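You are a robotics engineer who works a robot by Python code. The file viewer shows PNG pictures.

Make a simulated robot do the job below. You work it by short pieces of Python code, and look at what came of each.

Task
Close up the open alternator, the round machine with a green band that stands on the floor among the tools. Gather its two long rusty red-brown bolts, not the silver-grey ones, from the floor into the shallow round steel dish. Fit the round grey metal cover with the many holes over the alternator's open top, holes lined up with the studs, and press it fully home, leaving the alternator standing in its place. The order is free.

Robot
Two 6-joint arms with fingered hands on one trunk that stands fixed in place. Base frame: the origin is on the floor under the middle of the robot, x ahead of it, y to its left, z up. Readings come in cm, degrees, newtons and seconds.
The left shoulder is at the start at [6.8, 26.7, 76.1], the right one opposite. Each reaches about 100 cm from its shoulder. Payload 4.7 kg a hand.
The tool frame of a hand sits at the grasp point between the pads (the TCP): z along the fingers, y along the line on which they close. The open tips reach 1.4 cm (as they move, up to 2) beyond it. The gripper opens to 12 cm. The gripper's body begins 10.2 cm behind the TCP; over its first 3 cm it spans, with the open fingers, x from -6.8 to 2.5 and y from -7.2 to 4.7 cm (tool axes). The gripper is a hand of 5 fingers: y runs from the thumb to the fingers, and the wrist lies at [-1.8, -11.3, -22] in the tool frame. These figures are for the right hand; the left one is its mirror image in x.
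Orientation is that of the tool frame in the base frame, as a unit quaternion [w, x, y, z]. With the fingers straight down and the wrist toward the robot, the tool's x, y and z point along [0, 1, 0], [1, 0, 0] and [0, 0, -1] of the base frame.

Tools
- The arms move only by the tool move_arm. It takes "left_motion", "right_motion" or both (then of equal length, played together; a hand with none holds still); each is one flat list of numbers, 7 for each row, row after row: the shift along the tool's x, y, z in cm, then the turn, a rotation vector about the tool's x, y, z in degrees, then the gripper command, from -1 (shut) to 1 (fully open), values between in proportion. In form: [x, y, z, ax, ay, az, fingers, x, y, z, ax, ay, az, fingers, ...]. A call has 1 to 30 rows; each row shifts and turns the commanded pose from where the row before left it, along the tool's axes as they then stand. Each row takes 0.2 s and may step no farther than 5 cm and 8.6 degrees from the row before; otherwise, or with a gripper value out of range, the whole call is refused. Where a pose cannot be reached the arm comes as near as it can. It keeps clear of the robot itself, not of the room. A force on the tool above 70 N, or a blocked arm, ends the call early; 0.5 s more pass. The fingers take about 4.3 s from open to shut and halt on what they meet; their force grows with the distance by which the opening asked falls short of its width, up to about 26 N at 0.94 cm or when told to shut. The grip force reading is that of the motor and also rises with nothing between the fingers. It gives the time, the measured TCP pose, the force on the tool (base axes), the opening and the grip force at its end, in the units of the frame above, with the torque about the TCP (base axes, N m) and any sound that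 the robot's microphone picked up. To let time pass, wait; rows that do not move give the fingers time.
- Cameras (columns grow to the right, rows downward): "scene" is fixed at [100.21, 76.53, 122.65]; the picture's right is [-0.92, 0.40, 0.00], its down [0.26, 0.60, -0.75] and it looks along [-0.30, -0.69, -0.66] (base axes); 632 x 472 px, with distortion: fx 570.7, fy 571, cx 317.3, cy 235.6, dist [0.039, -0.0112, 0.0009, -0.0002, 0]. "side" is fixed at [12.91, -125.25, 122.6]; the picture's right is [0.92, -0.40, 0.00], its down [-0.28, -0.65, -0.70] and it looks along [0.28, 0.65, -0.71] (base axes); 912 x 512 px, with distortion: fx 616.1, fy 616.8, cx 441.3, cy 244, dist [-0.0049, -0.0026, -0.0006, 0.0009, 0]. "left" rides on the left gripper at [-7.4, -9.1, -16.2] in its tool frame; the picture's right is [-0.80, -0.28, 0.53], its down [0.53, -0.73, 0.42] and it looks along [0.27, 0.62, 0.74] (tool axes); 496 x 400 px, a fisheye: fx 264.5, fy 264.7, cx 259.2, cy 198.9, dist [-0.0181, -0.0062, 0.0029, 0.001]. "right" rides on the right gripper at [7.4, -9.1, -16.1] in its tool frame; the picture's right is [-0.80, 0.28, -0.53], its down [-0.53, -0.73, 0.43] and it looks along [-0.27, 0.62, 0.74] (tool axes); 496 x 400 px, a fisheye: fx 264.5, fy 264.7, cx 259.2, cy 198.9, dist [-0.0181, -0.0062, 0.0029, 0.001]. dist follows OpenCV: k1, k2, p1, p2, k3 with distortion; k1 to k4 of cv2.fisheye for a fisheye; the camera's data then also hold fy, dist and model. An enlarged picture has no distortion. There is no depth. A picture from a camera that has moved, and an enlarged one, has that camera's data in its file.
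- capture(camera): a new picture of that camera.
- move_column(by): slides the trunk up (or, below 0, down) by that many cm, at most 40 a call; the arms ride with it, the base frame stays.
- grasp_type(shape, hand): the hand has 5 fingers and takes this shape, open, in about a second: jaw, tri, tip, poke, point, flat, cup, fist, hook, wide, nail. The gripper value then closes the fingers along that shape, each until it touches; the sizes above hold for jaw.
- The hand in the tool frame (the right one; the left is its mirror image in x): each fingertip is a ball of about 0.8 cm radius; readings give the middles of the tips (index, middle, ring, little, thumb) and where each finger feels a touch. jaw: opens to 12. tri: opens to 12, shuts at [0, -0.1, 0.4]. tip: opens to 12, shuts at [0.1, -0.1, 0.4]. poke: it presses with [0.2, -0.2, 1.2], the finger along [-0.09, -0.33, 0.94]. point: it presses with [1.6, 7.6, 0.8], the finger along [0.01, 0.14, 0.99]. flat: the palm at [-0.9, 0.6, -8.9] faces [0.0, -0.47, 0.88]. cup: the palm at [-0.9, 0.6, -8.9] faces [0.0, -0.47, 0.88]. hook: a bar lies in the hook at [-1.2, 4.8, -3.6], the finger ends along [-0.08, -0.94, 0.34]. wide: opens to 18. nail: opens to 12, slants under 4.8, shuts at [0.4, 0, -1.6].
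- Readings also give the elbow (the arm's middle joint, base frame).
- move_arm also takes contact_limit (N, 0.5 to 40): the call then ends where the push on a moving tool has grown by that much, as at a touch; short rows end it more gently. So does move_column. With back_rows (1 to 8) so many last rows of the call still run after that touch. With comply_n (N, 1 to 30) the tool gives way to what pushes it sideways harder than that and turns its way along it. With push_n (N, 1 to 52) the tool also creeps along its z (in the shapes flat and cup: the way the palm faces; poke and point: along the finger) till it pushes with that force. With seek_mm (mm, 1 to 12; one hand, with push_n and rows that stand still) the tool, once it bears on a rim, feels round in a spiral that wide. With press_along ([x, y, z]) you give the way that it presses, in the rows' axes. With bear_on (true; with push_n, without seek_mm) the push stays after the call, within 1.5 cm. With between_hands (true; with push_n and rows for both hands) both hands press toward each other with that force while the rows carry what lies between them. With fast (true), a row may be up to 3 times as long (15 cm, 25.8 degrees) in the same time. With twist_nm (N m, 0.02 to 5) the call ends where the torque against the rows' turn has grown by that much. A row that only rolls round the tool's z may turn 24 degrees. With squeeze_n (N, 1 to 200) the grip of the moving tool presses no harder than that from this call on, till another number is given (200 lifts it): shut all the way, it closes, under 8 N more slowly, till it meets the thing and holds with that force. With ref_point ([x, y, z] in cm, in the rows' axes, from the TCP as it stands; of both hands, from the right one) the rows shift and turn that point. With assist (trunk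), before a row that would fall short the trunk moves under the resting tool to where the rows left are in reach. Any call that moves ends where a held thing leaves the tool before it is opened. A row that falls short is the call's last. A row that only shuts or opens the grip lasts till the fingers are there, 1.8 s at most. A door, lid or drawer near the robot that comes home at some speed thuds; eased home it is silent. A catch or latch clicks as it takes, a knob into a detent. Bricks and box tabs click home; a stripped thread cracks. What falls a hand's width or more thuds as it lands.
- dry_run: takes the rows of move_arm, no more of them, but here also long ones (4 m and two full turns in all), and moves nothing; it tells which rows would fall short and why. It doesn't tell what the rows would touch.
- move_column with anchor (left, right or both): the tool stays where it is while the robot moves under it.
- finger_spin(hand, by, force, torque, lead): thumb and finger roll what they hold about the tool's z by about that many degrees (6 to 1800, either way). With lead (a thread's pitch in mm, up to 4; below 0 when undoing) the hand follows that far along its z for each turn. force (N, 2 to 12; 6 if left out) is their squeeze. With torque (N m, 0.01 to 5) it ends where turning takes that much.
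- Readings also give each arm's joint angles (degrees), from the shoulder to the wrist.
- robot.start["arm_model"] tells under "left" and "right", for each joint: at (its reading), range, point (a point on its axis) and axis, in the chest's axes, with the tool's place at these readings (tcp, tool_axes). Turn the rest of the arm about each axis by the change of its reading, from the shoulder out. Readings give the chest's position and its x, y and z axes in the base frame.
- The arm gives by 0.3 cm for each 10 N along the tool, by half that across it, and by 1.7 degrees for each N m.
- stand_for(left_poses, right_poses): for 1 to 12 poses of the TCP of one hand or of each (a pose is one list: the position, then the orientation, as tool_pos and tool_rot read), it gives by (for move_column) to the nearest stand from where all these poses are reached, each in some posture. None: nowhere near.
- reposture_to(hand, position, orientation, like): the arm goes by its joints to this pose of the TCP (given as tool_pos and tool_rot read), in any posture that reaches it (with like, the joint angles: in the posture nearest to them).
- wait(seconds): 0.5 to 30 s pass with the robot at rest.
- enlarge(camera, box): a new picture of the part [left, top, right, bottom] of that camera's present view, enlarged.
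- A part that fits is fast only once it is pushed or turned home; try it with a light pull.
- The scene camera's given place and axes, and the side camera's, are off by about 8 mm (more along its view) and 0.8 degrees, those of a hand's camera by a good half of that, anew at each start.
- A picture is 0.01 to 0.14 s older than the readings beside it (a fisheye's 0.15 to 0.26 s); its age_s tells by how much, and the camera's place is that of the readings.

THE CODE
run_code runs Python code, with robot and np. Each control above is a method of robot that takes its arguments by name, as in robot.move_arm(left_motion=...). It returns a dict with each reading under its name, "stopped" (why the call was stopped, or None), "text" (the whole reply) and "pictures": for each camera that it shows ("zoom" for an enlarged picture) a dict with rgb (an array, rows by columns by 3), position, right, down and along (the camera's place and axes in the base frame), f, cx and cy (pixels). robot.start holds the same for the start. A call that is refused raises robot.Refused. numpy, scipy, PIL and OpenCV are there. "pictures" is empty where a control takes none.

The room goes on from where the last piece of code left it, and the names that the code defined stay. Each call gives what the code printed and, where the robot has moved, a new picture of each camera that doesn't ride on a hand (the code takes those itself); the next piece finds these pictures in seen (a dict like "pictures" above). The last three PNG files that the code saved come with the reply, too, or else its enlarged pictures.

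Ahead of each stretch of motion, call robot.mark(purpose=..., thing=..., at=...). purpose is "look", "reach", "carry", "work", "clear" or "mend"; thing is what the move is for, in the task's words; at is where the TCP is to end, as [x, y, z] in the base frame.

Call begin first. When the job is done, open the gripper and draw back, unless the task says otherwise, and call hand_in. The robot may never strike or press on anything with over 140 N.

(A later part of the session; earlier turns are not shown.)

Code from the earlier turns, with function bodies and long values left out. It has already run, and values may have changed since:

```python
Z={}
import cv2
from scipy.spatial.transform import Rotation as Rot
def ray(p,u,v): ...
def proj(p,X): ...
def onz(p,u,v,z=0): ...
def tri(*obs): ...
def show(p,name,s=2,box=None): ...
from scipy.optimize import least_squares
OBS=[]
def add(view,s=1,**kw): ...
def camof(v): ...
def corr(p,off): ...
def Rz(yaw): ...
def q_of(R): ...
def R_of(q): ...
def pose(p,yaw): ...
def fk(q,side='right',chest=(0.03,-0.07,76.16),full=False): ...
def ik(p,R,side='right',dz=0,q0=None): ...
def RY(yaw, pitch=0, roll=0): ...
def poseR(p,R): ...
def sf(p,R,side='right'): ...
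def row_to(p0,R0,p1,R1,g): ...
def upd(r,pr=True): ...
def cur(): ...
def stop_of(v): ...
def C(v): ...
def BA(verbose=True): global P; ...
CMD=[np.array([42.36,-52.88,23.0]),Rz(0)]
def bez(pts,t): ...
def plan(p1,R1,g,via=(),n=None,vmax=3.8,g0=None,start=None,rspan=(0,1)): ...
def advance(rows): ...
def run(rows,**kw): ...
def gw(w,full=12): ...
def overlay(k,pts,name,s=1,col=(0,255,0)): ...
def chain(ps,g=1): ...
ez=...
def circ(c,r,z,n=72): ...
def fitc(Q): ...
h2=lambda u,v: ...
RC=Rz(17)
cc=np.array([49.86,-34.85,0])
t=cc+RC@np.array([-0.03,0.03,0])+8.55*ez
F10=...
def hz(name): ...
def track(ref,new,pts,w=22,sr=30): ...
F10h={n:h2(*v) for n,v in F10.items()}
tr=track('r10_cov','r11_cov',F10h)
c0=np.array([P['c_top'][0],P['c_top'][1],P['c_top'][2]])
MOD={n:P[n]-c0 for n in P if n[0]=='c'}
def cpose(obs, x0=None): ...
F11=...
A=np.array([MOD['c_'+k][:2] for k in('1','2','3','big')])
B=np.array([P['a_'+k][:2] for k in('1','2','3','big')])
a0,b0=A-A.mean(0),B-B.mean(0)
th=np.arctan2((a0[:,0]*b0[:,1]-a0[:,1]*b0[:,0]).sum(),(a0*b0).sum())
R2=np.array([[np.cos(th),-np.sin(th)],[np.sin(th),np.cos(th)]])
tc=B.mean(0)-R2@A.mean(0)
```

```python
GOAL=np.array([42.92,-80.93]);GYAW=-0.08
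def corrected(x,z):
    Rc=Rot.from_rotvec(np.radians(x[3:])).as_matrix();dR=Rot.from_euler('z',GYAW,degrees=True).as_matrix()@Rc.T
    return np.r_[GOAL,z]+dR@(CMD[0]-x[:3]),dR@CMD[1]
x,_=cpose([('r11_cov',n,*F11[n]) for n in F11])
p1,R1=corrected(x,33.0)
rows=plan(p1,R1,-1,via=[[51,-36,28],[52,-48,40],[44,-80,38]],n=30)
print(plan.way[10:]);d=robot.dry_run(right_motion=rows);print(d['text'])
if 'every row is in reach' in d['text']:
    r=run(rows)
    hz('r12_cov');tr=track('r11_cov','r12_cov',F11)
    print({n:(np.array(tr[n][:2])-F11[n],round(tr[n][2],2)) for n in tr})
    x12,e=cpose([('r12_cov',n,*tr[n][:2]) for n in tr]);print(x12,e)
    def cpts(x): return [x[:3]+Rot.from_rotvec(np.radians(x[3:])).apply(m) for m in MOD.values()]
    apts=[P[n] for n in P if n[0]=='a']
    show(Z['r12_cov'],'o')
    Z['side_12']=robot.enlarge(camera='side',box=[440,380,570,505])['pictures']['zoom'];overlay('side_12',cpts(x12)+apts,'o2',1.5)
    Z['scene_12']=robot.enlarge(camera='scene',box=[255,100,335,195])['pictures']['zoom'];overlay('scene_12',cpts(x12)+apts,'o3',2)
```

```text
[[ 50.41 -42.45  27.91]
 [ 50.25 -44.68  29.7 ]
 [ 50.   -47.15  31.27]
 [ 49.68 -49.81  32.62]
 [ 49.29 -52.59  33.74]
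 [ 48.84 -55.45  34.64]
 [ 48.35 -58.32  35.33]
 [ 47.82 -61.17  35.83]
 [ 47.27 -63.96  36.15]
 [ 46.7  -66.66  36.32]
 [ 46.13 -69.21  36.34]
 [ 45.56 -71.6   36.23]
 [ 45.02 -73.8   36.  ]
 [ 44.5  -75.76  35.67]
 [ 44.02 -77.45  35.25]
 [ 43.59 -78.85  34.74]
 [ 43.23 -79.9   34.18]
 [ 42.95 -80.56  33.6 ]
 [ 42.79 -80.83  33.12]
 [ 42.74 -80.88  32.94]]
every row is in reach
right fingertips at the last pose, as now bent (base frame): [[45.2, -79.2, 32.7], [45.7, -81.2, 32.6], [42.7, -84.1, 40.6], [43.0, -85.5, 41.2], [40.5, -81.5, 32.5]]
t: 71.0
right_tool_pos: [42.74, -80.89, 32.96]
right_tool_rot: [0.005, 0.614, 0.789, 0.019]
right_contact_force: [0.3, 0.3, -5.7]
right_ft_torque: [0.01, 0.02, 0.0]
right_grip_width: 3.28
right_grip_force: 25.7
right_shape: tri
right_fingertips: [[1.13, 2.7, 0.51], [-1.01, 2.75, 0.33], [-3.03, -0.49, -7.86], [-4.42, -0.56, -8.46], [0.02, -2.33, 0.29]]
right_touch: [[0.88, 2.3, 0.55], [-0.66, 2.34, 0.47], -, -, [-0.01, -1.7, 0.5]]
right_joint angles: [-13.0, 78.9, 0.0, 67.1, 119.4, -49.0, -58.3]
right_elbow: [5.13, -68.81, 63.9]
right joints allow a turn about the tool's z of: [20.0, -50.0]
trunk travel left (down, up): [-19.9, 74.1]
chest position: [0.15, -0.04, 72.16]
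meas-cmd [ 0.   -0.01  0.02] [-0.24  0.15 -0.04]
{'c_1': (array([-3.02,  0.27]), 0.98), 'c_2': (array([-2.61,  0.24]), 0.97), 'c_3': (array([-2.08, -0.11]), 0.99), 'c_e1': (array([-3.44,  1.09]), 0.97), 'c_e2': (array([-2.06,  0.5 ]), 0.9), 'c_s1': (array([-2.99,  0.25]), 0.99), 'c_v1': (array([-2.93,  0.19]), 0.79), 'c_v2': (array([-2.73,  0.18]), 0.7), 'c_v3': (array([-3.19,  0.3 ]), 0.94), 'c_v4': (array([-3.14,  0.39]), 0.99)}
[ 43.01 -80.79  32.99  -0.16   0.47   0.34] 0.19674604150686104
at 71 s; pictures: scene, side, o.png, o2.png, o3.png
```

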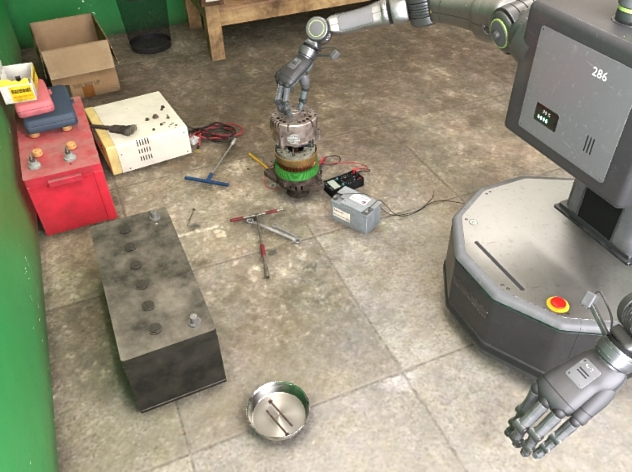

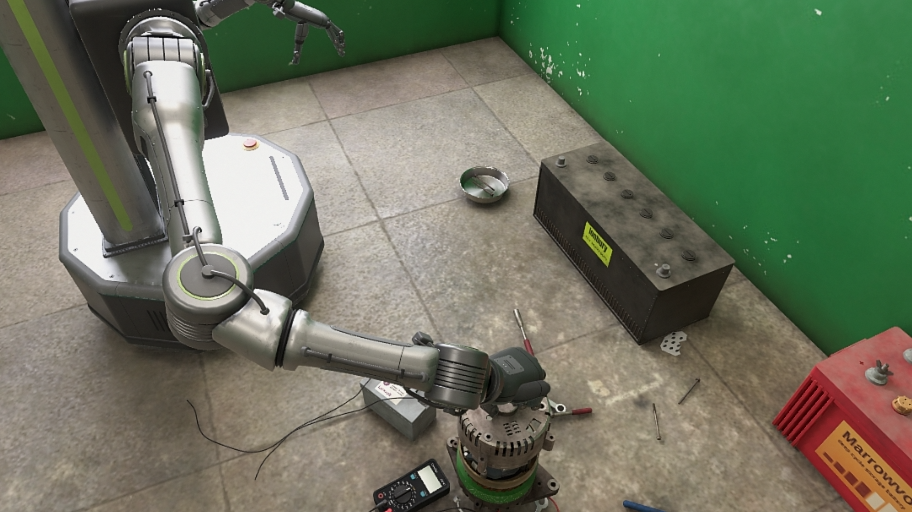

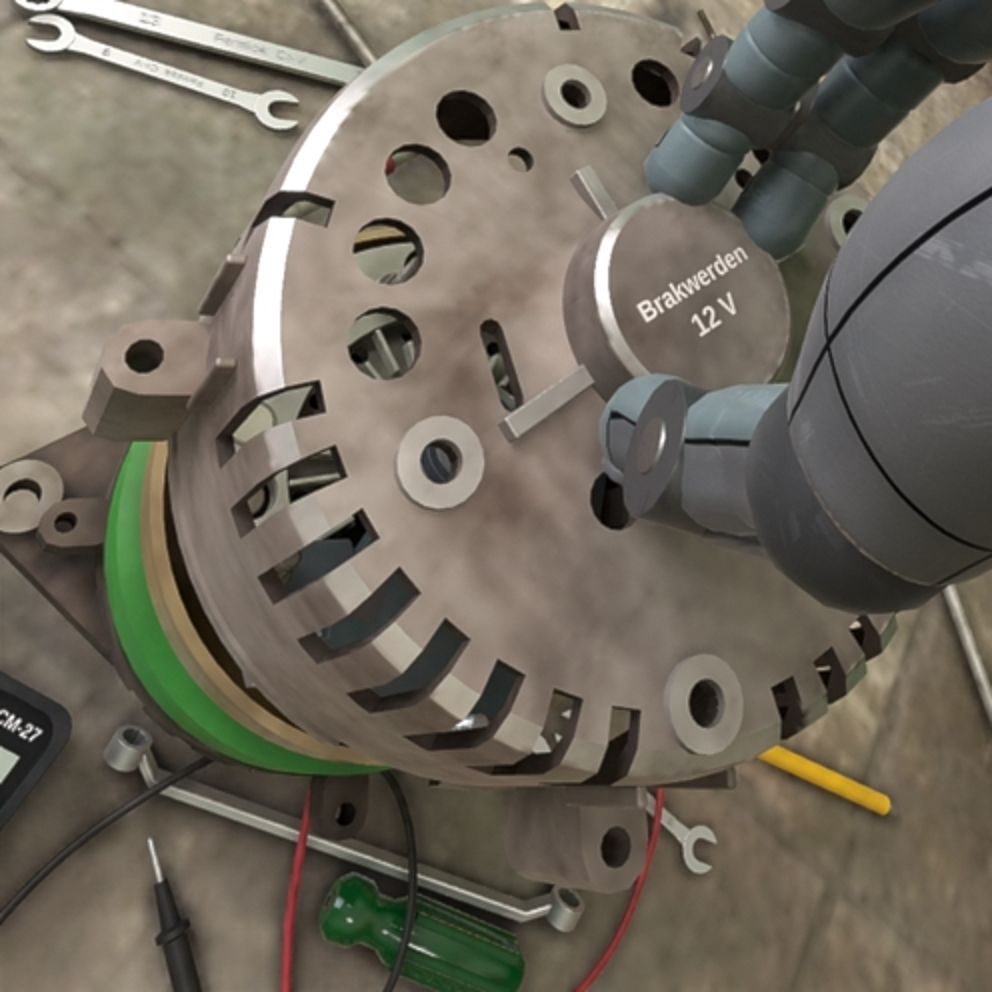

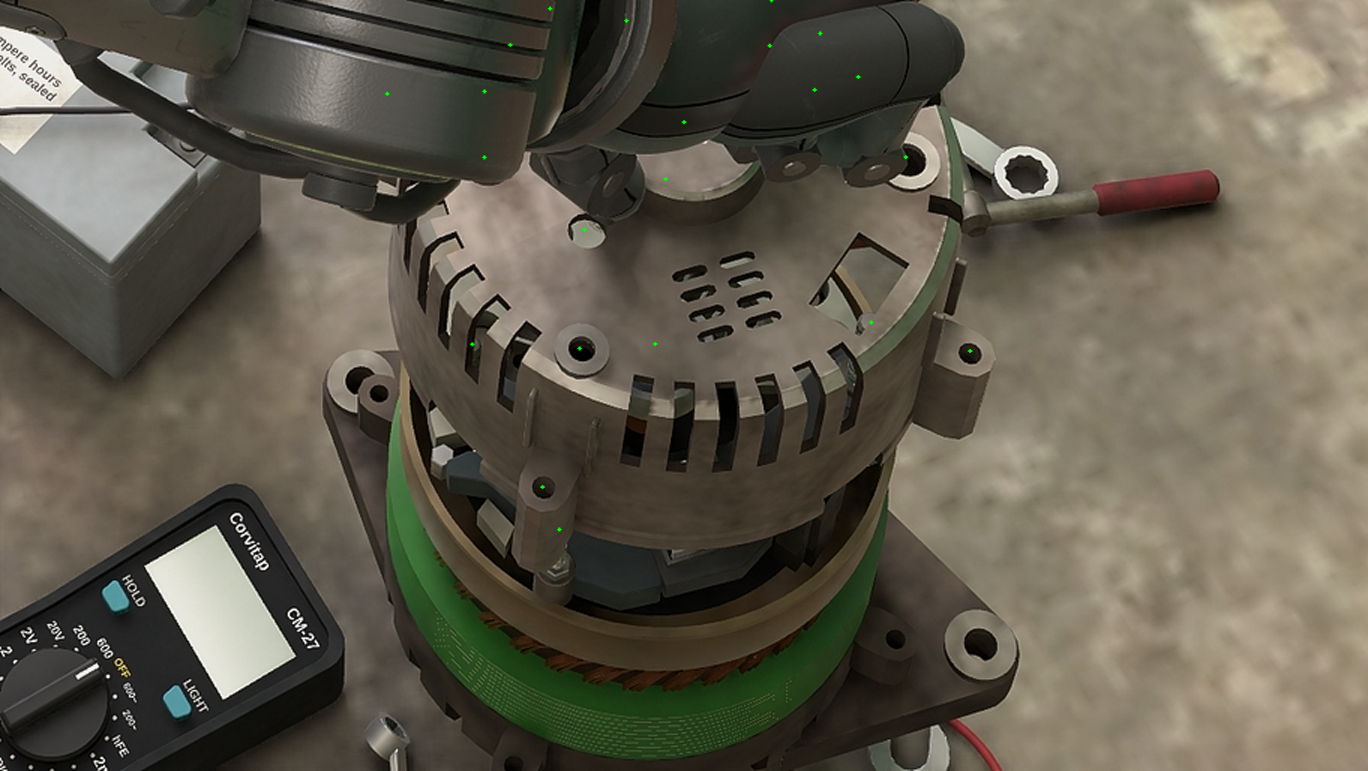

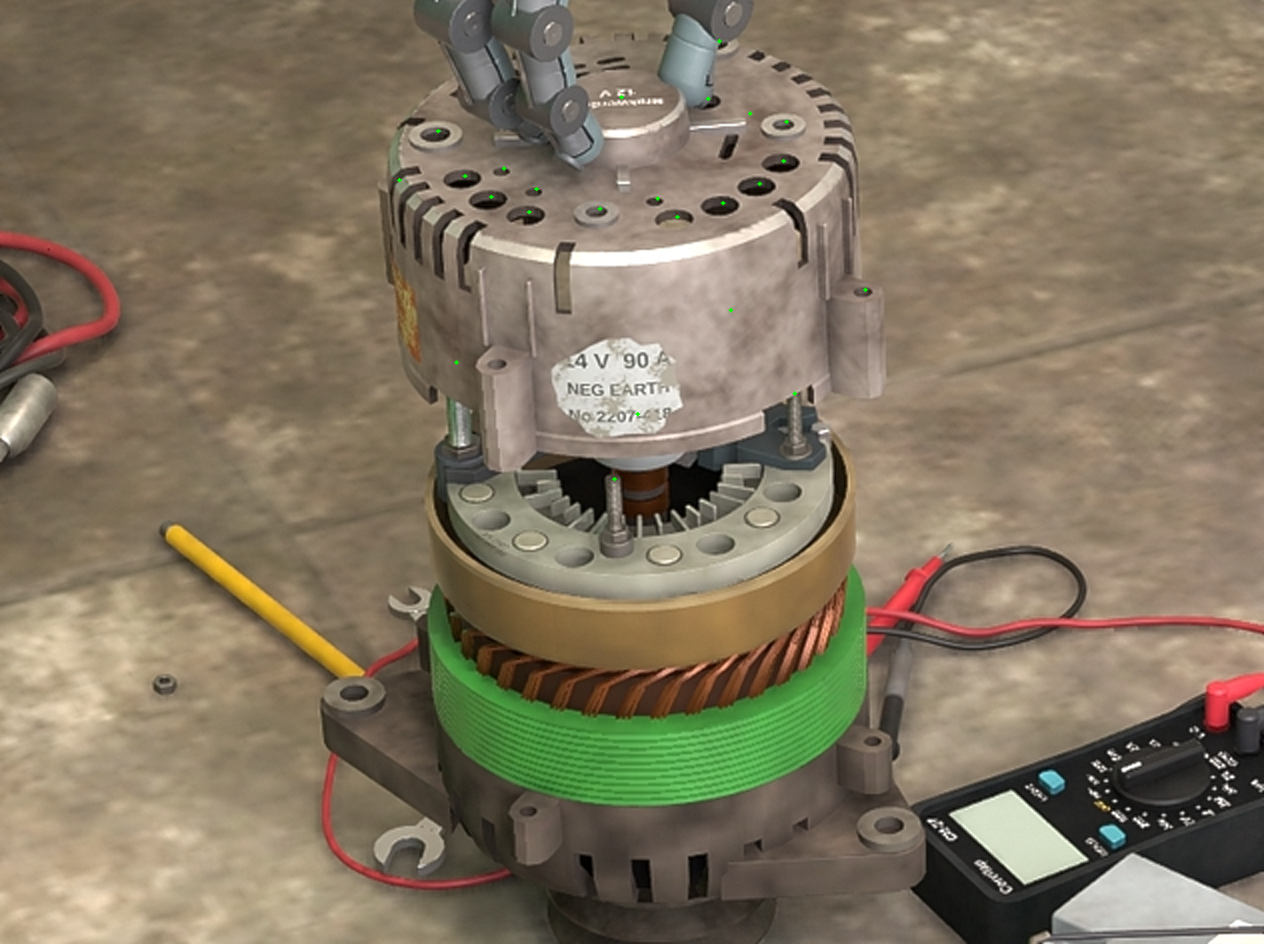

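```python
def sc(s,d): return {n:((u+.5)/s-.5,(v+.5)/s-.5) for n,(u,v) in d.items()}
FS12=sc(1.5,dict(c_3=(581.5,350),c_h=(587,232),c_e2=(543.5,487),c_e3=(969.5,353)))
FC12=sc(2,dict(c_big=(435,134),c_1=(596,212),c_2=(783,125),c_v1=(781,163),c_v2=(756,186),c_v3=(720,205),c_v4=(673.5,218),c_v5=(525.5,214.5),c_v6=(487.5,199.5),c_v7=(462,178.5),c_e1=(862.5,292),c_s1=(655,201),c_s2=(533.5,191),c_s3=(501,171)))
def cpose2(views):
    cs={v:C(v) for v in views}
    def f(x):
        R=Rot.from_rotvec(np.radians(x[3:6])).as_matrix();r=[]
        for v,F in views.items():
            c=corr(cs[v],x[6:12]) if camof(v)=='right' else cs[v]
            for n,q in F.items(): r+=list((proj(c,x[:3]+R@MOD[n])[0]-q[:2])/0.4)
        return np.r_[r,x[6:9]/.15,x[9:12]/.12]
    s=least_squares(f,np.r_[cur()[0],np.zeros(9)],loss='soft_l1');return s.x[:6],s.x[6:],float(np.sqrt((s.fun**2).mean()))
F12={n:tr[n][:2] for n in tr}
x,o,e=cpose2({'r12_cov':F12,'side_12':FS12,'scene_12':FC12});print(x,o,e)
print('fixed only',cpose2({'side_12':FS12,'scene_12':FC12}))
for n in ('a_1','a_2','a_3','a_big','a_top'): print(n,tri(*[(C(q[1]),q[2],q[3]) for q in OBS if q[0]==n and q[1][0]=='s'])[0]-P[n])
if e<1.5 and np.linalg.norm(x[:2]-GOAL)<0.5:
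    p1,R1=corrected(x,27.3)
    r=run(plan(p1,R1,-1,n=10),contact_limit=4)
    def look(i):
        hz(f'r{i}_cov');tr=track('r12_cov',f'r{i}_cov',F12);F={n:q[:2] for n,q in tr.items() if q[2]>.75}
        x,e=cpose([(f'r{i}_cov',n,*F[n]) for n in F]);print('hand',x,e,len(F))
        Z[f'side_{i}']=robot.enlarge(camera='side',box=[440,380,570,505])['pictures']['zoom']
        Z[f'scene_{i}']=robot.enlarge(camera='scene',box=[255,100,335,195])['pictures']['zoom']
        views={f'r{i}_cov':F}
        for cam,F0 in (('side',FS12),('scene',FC12)):
            v=f'{cam}_{i}';G={}
            a=cv2.cvtColor(np.ascontiguousarray(Z[cam+'_12']['rgb']),cv2.COLOR_RGB2GRAY).astype(np.float32);b=cv2.cvtColor(np.ascontiguousarray(Z[v]['rgb']),cv2.COLOR_RGB2GRAY).astype(np.float32)
            for n,q in F0.items():
                pr=proj(C(v),x[:3]+Rot.from_rotvec(np.radians(x[3:])).apply(MOD[n]))[0];w=29 if cam=='scene' else 39;sr=9
                m=cv2.matchTemplate(cv2.getRectSubPix(b,(w+2*sr,w+2*sr),tuple(map(float,pr))),cv2.getRectSubPix(a,(w,w),tuple(map(float,q))),cv2.TM_CCOEFF_NORMED)
                j,k=np.unravel_index(m[1:-1,1:-1].argmax(),m[1:-1,1:-1].shape);k+=1;j+=1
                dx=.5*(m[j,k-1]-m[j,k+1])/(m[j,k-1]-2*m[j,k]+m[j,k+1]);dy=.5*(m[j-1,k]-m[j+1,k])/(m[j-1,k]-2*m[j,k]+m[j+1,k])
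                if m[j,k]>.8: G[n]=(pr[0]+k-sr+dx,pr[1]+j-sr+dy)
            views[v]=G
        x,o,e=cpose2(views);print('all',x,o,round(e,2),[len(g) for g in views.values()],'off goal',x[:2]-GOAL)
        show(Z[f'r{i}_cov'],'o',1.6);overlay(f'side_{i}',cpts(x),'o2',1.3);overlay(f'scene_{i}',cpts(x),'o3',1.6)
        return x
    x=look(13)
```

```text
[ 43.1  -80.82  32.88   0.14   0.53   0.17] [ 0.02  0.02  0.13 -0.01 -0.01  0.25] 0.7447315283582929
fixed only (array([ 43.1 , -80.82,  32.87,   0.4 ,   0.47,   0.14]), array([0., 0., 0., 0., 0., 0.]), 0.6827468666619888)
a_1 [-0.    0.03 -0.01]
a_2 [ 0.01  0.04 -0.06]
a_3 [-0.01 -0.01  0.01]
a_big [ 0.   -0.    0.01]
a_top [-0.02 -0.02  0.04]
t: 73.8
right_tool_pos: [42.52, -81.02, 27.39]
right_tool_rot: [0.007, 0.615, 0.789, 0.02]
right_contact_force: [0.6, 0.8, -5.9]
right_ft_torque: [0.0, -0.01, 0.0]
right_grip_width: 3.36
right_grip_force: 26.3
right_shape: tri
right_fingertips: [[0.94, 2.67, 0.38], [-1.01, 2.75, 0.33], [-3.03, -0.49, -7.86], [-4.42, -0.56, -8.46], [0.04, -2.42, 0.34]]
right_touch: [[0.77, 2.28, 0.47], [-0.68, 2.29, 0.48], -, -, [0.0, -1.78, 0.55]]
right_joint angles: [-9.4, 72.1, 0.0, 61.9, 114.8, -50.1, -62.5]
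right_elbow: [5.84, -67.24, 58.93]
right joints allow a turn about the tool's z of: [20.0, -40.0]
trunk travel left (down, up): [-19.9, 74.1]
chest position: [0.15, -0.04, 72.16]
meas-cmd [-0.04 -0.03  0.03] [-0.15  0.43  0.12]
hand [ 42.72 -80.77  27.4    0.32  -0.18  -0.27] 0.2445781976757196 8
all [ 42.74 -80.91  27.38   0.36  -0.1   -0.41] [ 0.1   0.08  0.03 -0.06  0.03  0.1 ] 0.65 [8, 3, 12] off goal [-0.18  0.02]
at 74 s; pictures: scene, side, o.png, o2.png, o3.png
```

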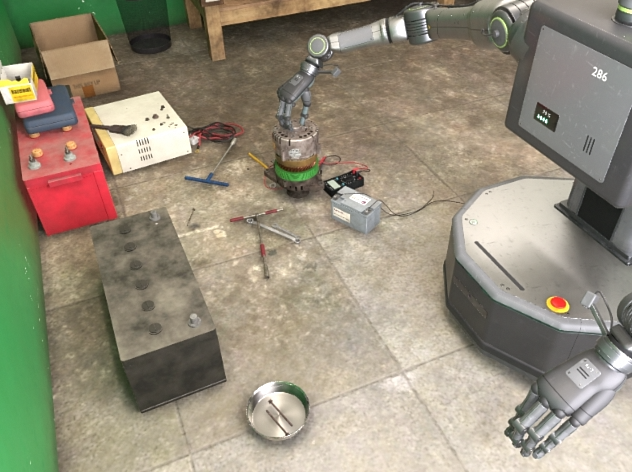

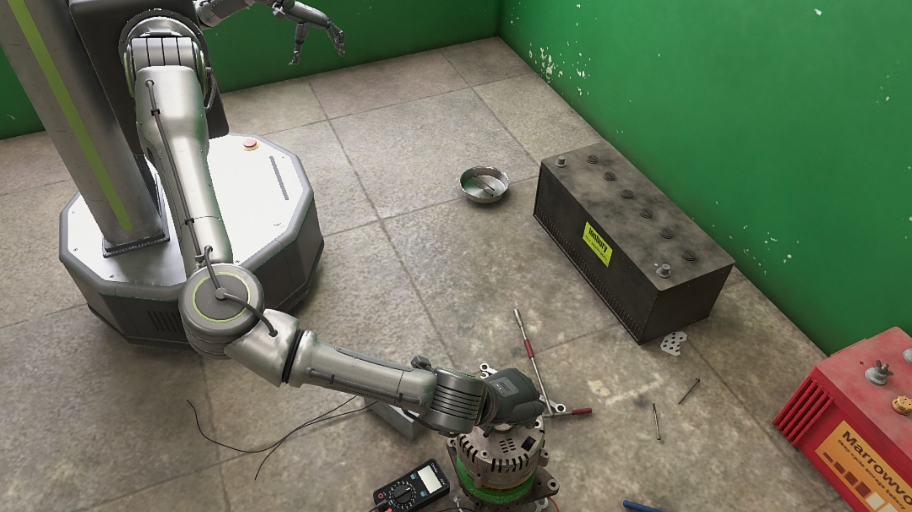

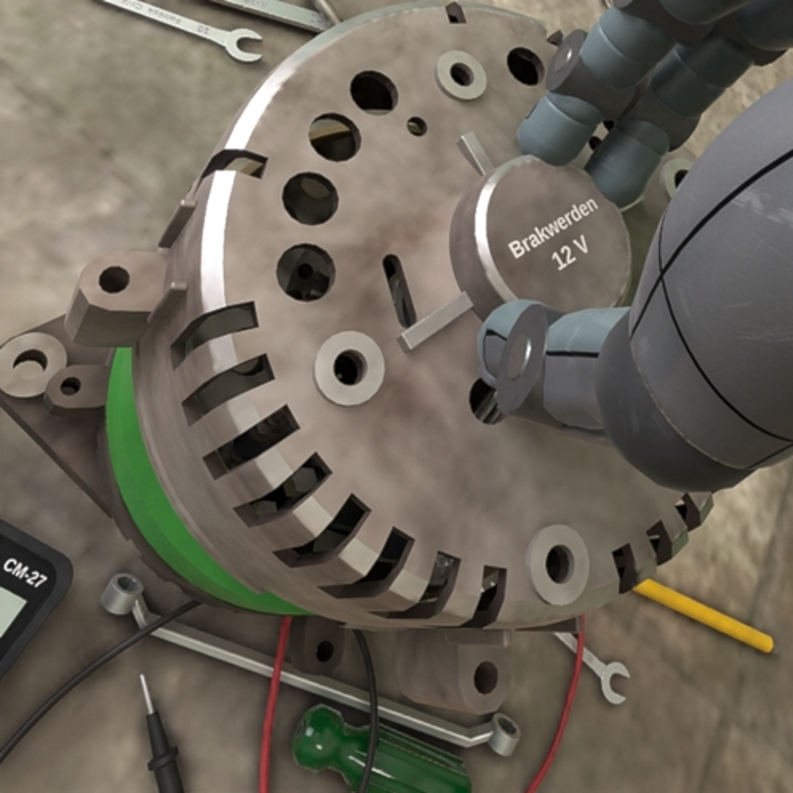

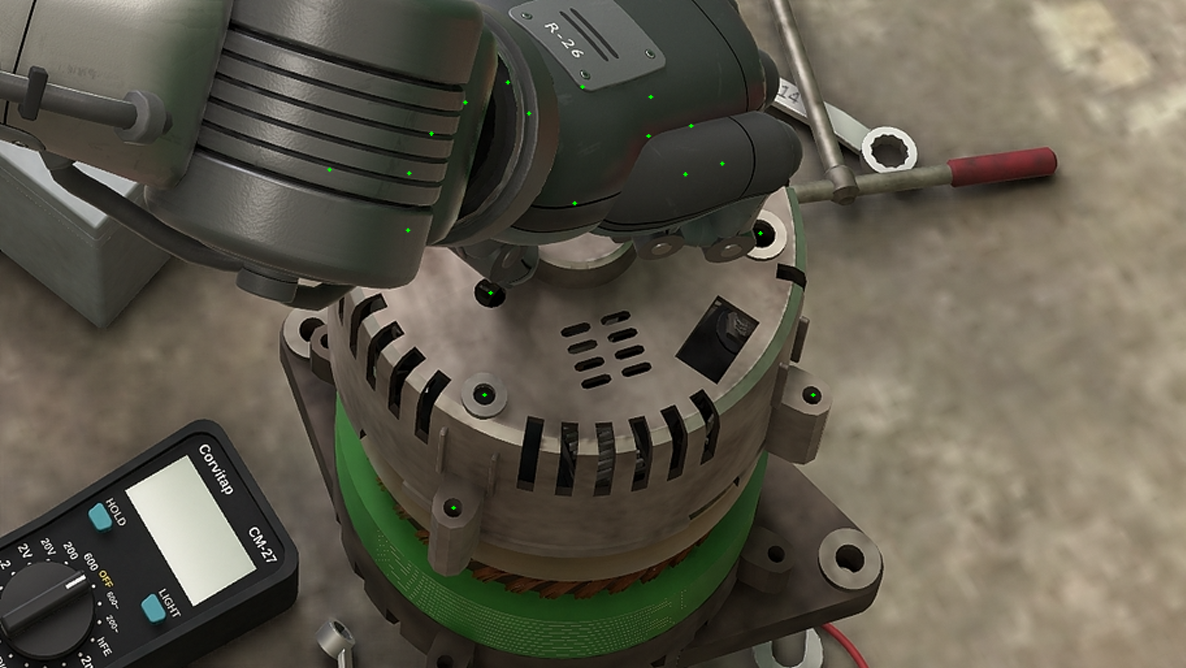

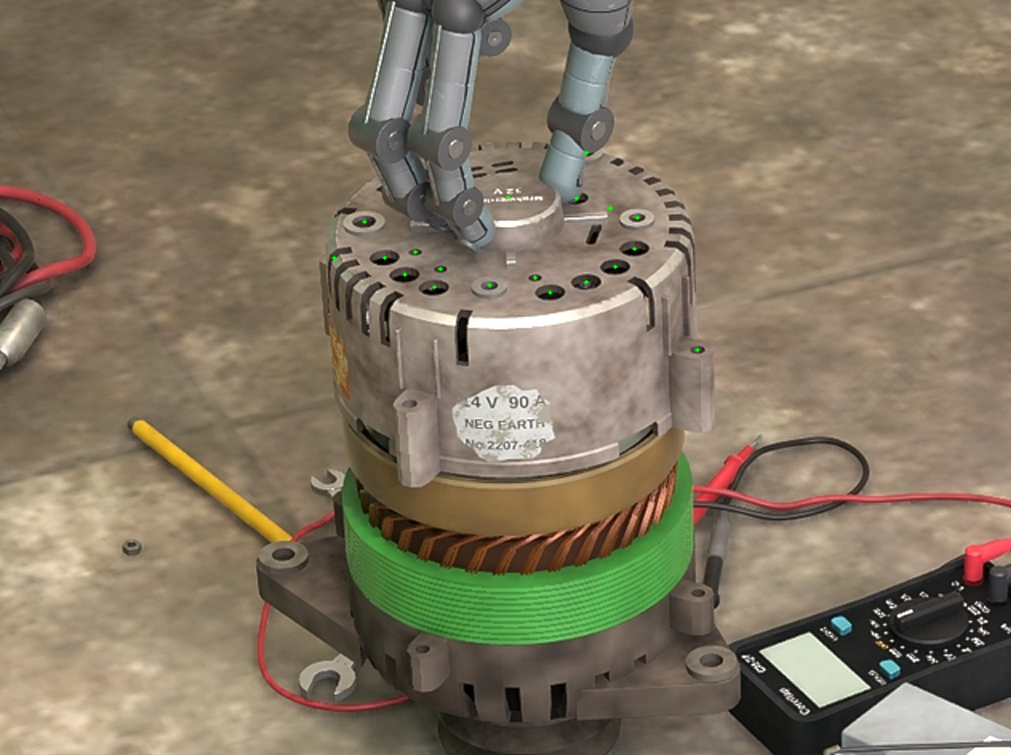

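```python
p1=CMD[0]+np.array([0.13,-0.04,-0.35]);R1=Rot.from_rotvec(np.radians([-0.2,0.05,0.25])).as_matrix()@CMD[1]
rows=plan(p1,R1,-1,n=2)+plan(p1-2.0*ez,R1,-1,n=6,start=(p1,R1))
r=run(rows,contact_limit=5)
x=look(14)
```

```text
t: 75.9
right_tool_pos: [42.69, -80.95, 24.92]
right_tool_rot: [0.01, 0.615, 0.788, 0.022]
right_contact_force: [0.4, -1.1, -6.0]
right_ft_torque: [0.0, 0.05, -0.04]
right_grip_width: 3.36
right_grip_force: 26.1
right_shape: tri
right_fingertips: [[0.94, 2.67, 0.38], [-1.01, 2.75, 0.33], [-3.03, -0.49, -7.86], [-4.42, -0.56, -8.46], [0.04, -2.42, 0.34]]
right_touch: [[0.76, 2.28, 0.56], [-0.66, 2.33, 0.5], -, -, [-0.05, -1.82, 0.46]]
right_joint angles: [-7.1, 69.0, 0.0, 58.7, 112.9, -50.7, -65.0]
right_elbow: [6.93, -66.61, 56.66]
right joints allow a turn about the tool's z of: [20.0, -40.0]
trunk travel left (down, up): [-19.9, 74.1]
chest position: [0.15, -0.04, 72.16]
meas-cmd [-0.    0.08 -0.09] [ 0.03 -0.03 -0.21]
hand [ 42.94 -80.87  24.81   0.27  -0.47  -0.18] 0.21902846569296328 9
all [ 43.02 -80.89  24.89   0.28  -0.43  -0.39] [ 0.08 -0.09 -0.   -0.07  0.06  0.15] 0.7 [9, 3, 12] off goal [0.1  0.04]
at 76 s; pictures: scene, side, o.png, o2.png, o3.png
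```

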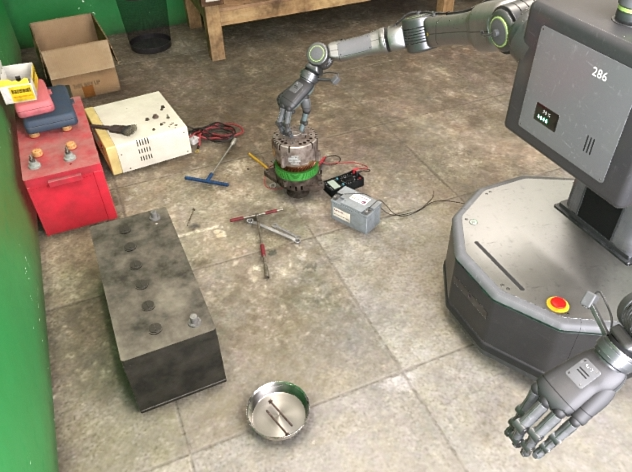

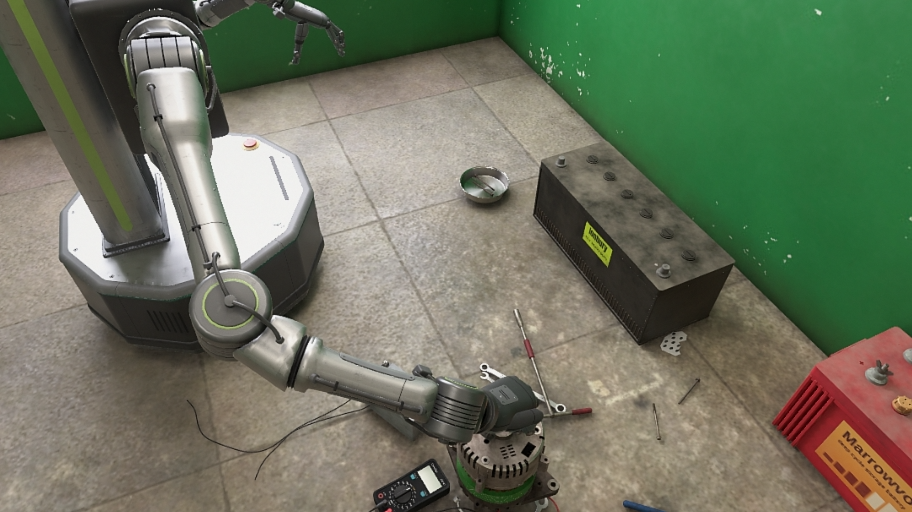

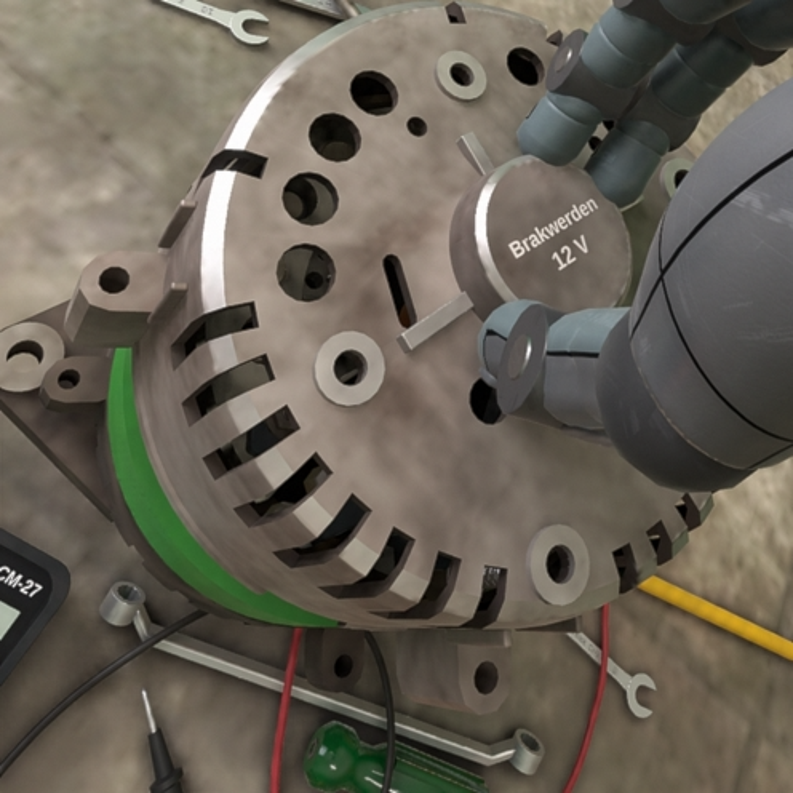

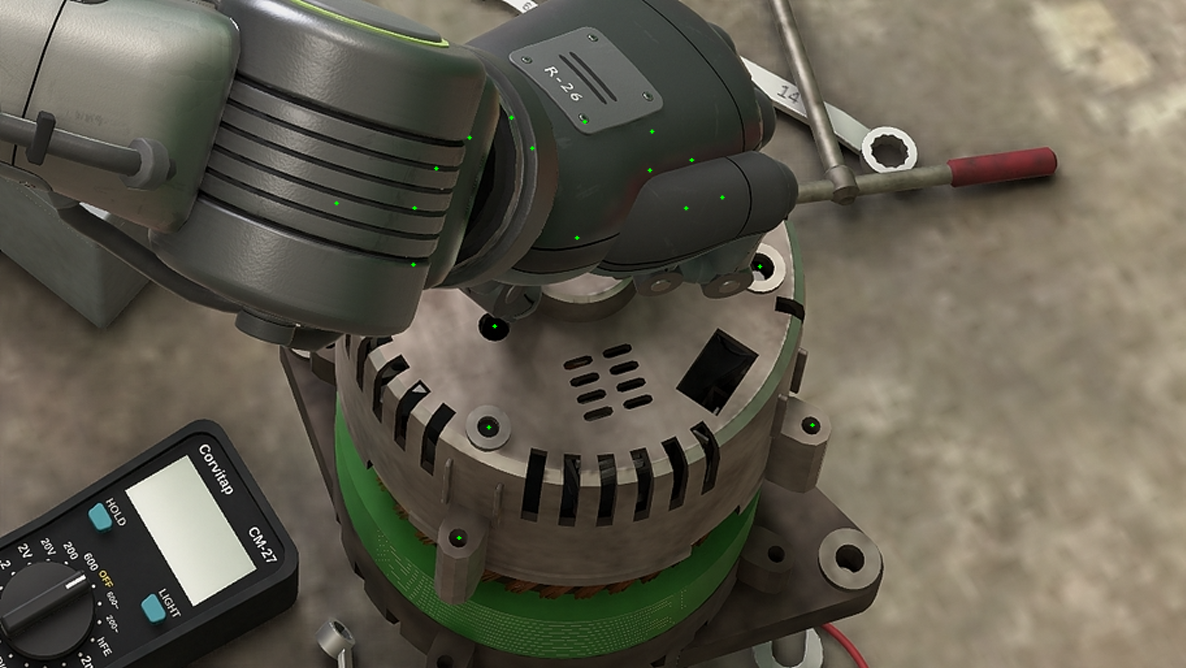

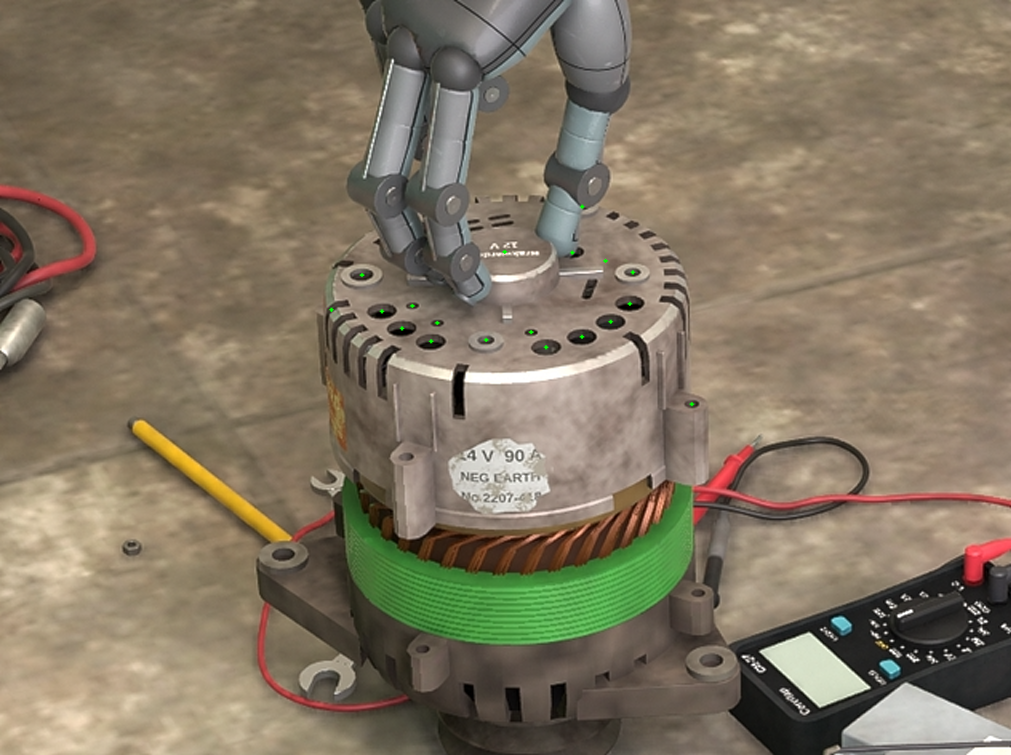

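```python
p1=CMD[0]+np.array([-0.05,-0.03,-0.15]);R1=Rot.from_rotvec(np.radians([-0.1,0.15,0.15])).as_matrix()@CMD[1]
rows=row_to(*CMD,p1,R1,-1)+row_to(p1,R1,p1-0.3*ez,R1,-1)*10
r=run([float(v) for v in rows],contact_limit=9)
x=look(15)
```

```text
t: 78.6
right_tool_pos: [42.75, -81.01, 23.08]
right_tool_rot: [0.01, 0.615, 0.788, 0.022]
right_contact_force: [-0.6, 0.3, -2.5]
right_ft_torque: [-0.01, -0.01, -0.01]
right_grip_width: 3.41
right_grip_force: 25.9
right_shape: tri
right_fingertips: [[0.94, 2.67, 0.38], [-1.01, 2.75, 0.33], [-3.03, -0.49, -7.86], [-4.42, -0.56, -8.46], [0.04, -2.42, 0.34]]
right_touch: [[0.77, 2.2, 0.43], [-0.7, 2.29, 0.53], -, -, [-0.01, -1.76, 0.38]]
right_joint angles: [-5.4, 66.7, 0.0, 55.8, 111.7, -51.2, -67.2]
right_elbow: [7.38, -65.86, 55.2]
right joints allow a turn about the tool's z of: [30.0, -30.0]
trunk travel left (down, up): [-19.9, 74.1]
chest position: [0.14, -0.01, 72.15]
stopped in row 11 (right hand): the force on the tool changed by as much as was asked; the commanded pose now lies on the row's line, as far along as the tool got
meas-cmd [0.11 0.05 1.22] [ 0.13 -0.18 -0.36]
hand [ 42.89 -80.95  22.96   0.03  -0.51  -0.06] 0.20661182193183655 8
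all [ 42.97 -80.92  22.97   0.08  -0.46  -0.19] [ 0.02 -0.08  0.04 -0.03  0.02  0.11] 0.7 [8, 2, 10] off goal [0.05 0.01]
at 79 s; pictures: scene, side, o.png, o2.png, o3.png
```

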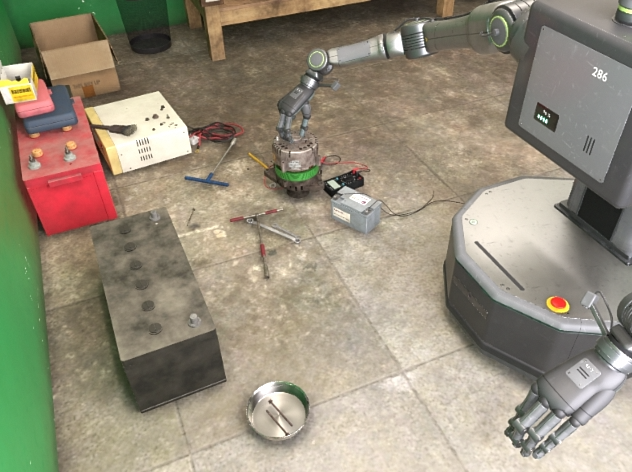

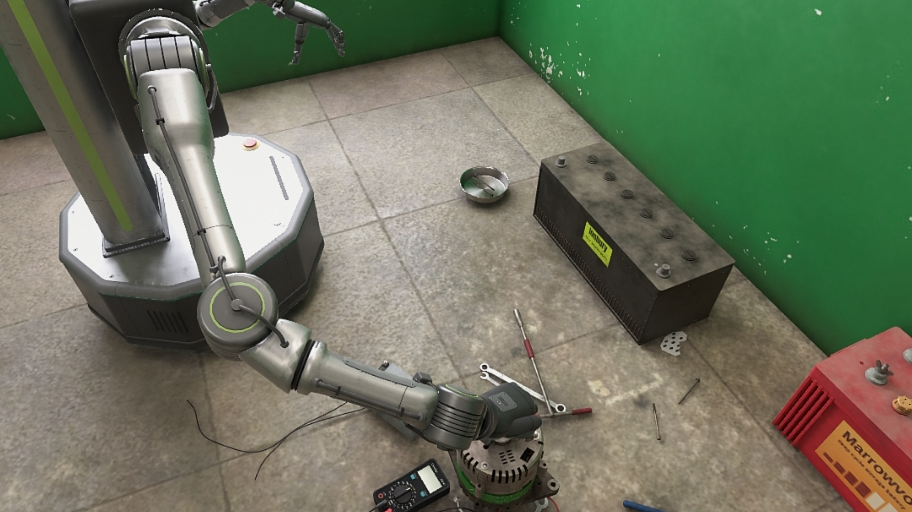

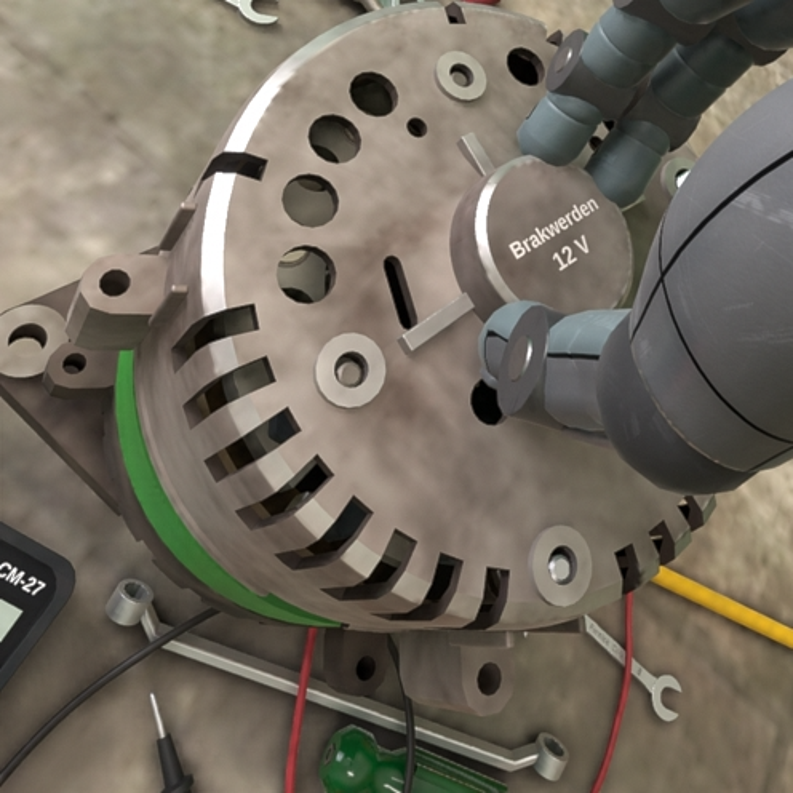

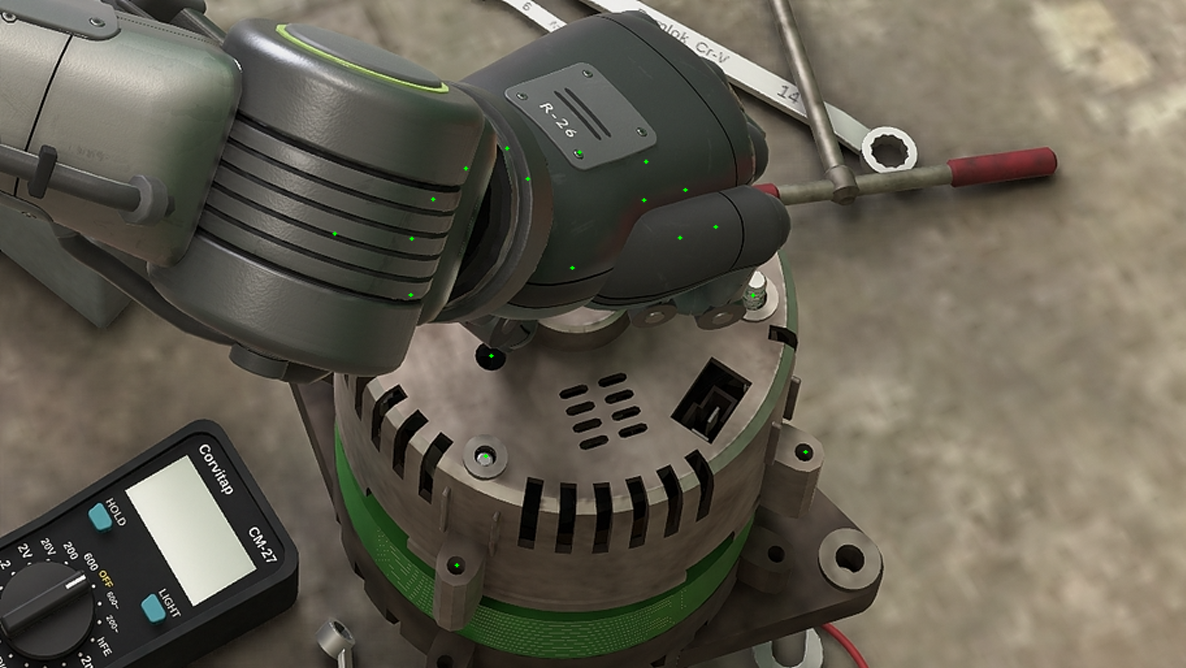

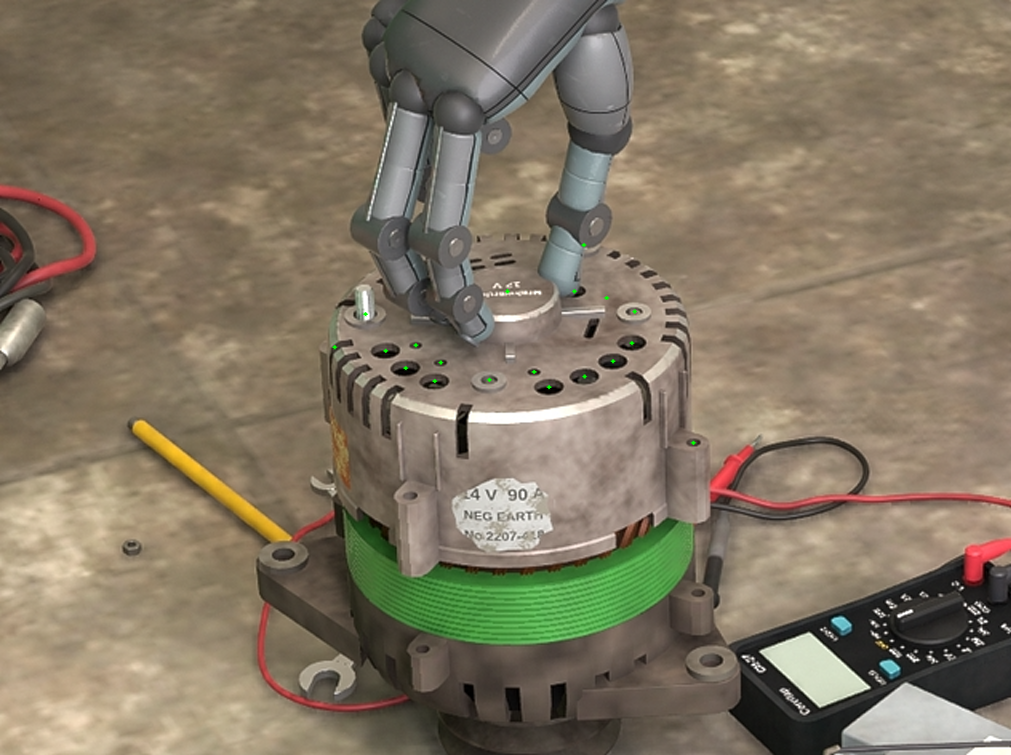

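```python
CMD[0][2]=23.08
down=[float(v) for v in CMD[1].T@(-ez)]
robot.mark(purpose='work',thing='press the cover fully home on the alternator',at=[42.7,-81.0,21.8])
r=run([0,0,0,0,0,0,-1]*10,push_n=32,press_along=down)
x=look(16)
```

```text
t: 80.7
right_tool_pos: [42.79, -81.05, 22.67]
right_tool_rot: [0.01, 0.613, 0.79, 0.019]
right_contact_force: [-4.1, 0.7, 26.8]
right_mean force: [-2.89, 0.21, 19.9]
right_ft_torque: [0.09, 0.23, 0.05]
right_grip_width: 3.47
right_grip_force: 26.0
right_shape: tri
right_fingertips: [[0.94, 2.67, 0.38], [-1.14, 2.69, 0.41], [-3.03, -0.49, -7.86], [-4.42, -0.56, -8.46], [0.04, -2.42, 0.34]]
right_touch: [[0.88, 2.24, 0.61], [-0.71, 2.28, 0.5], -, -, [0.27, -2.12, 0.68]]
right_joint angles: [-4.1, 65.9, 0.0, 54.0, 110.8, -52.1, -68.1]
right_elbow: [8.15, -65.61, 54.31]
right joints allow a turn about the tool's z of: [30.0, -30.0]
trunk travel left (down, up): [-19.9, 74.1]
chest position: [0.03, 0.19, 72.11]
meas-cmd [ 0.15  0.01 -0.41] [-0.15  0.03 -0.04]
hand [ 43.04 -80.95  22.84   0.08  -0.2   -0.03] 0.25302047603291256 7
all [ 43.06 -80.99  22.8    0.14  -0.17  -0.24] [ 0.02  0.01  0.05 -0.06  0.04  0.18] 0.8 [7, 2, 10] off goal [ 0.14 -0.06]
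at 81 s; pictures: scene, side, o.png, o2.png, o3.png
```

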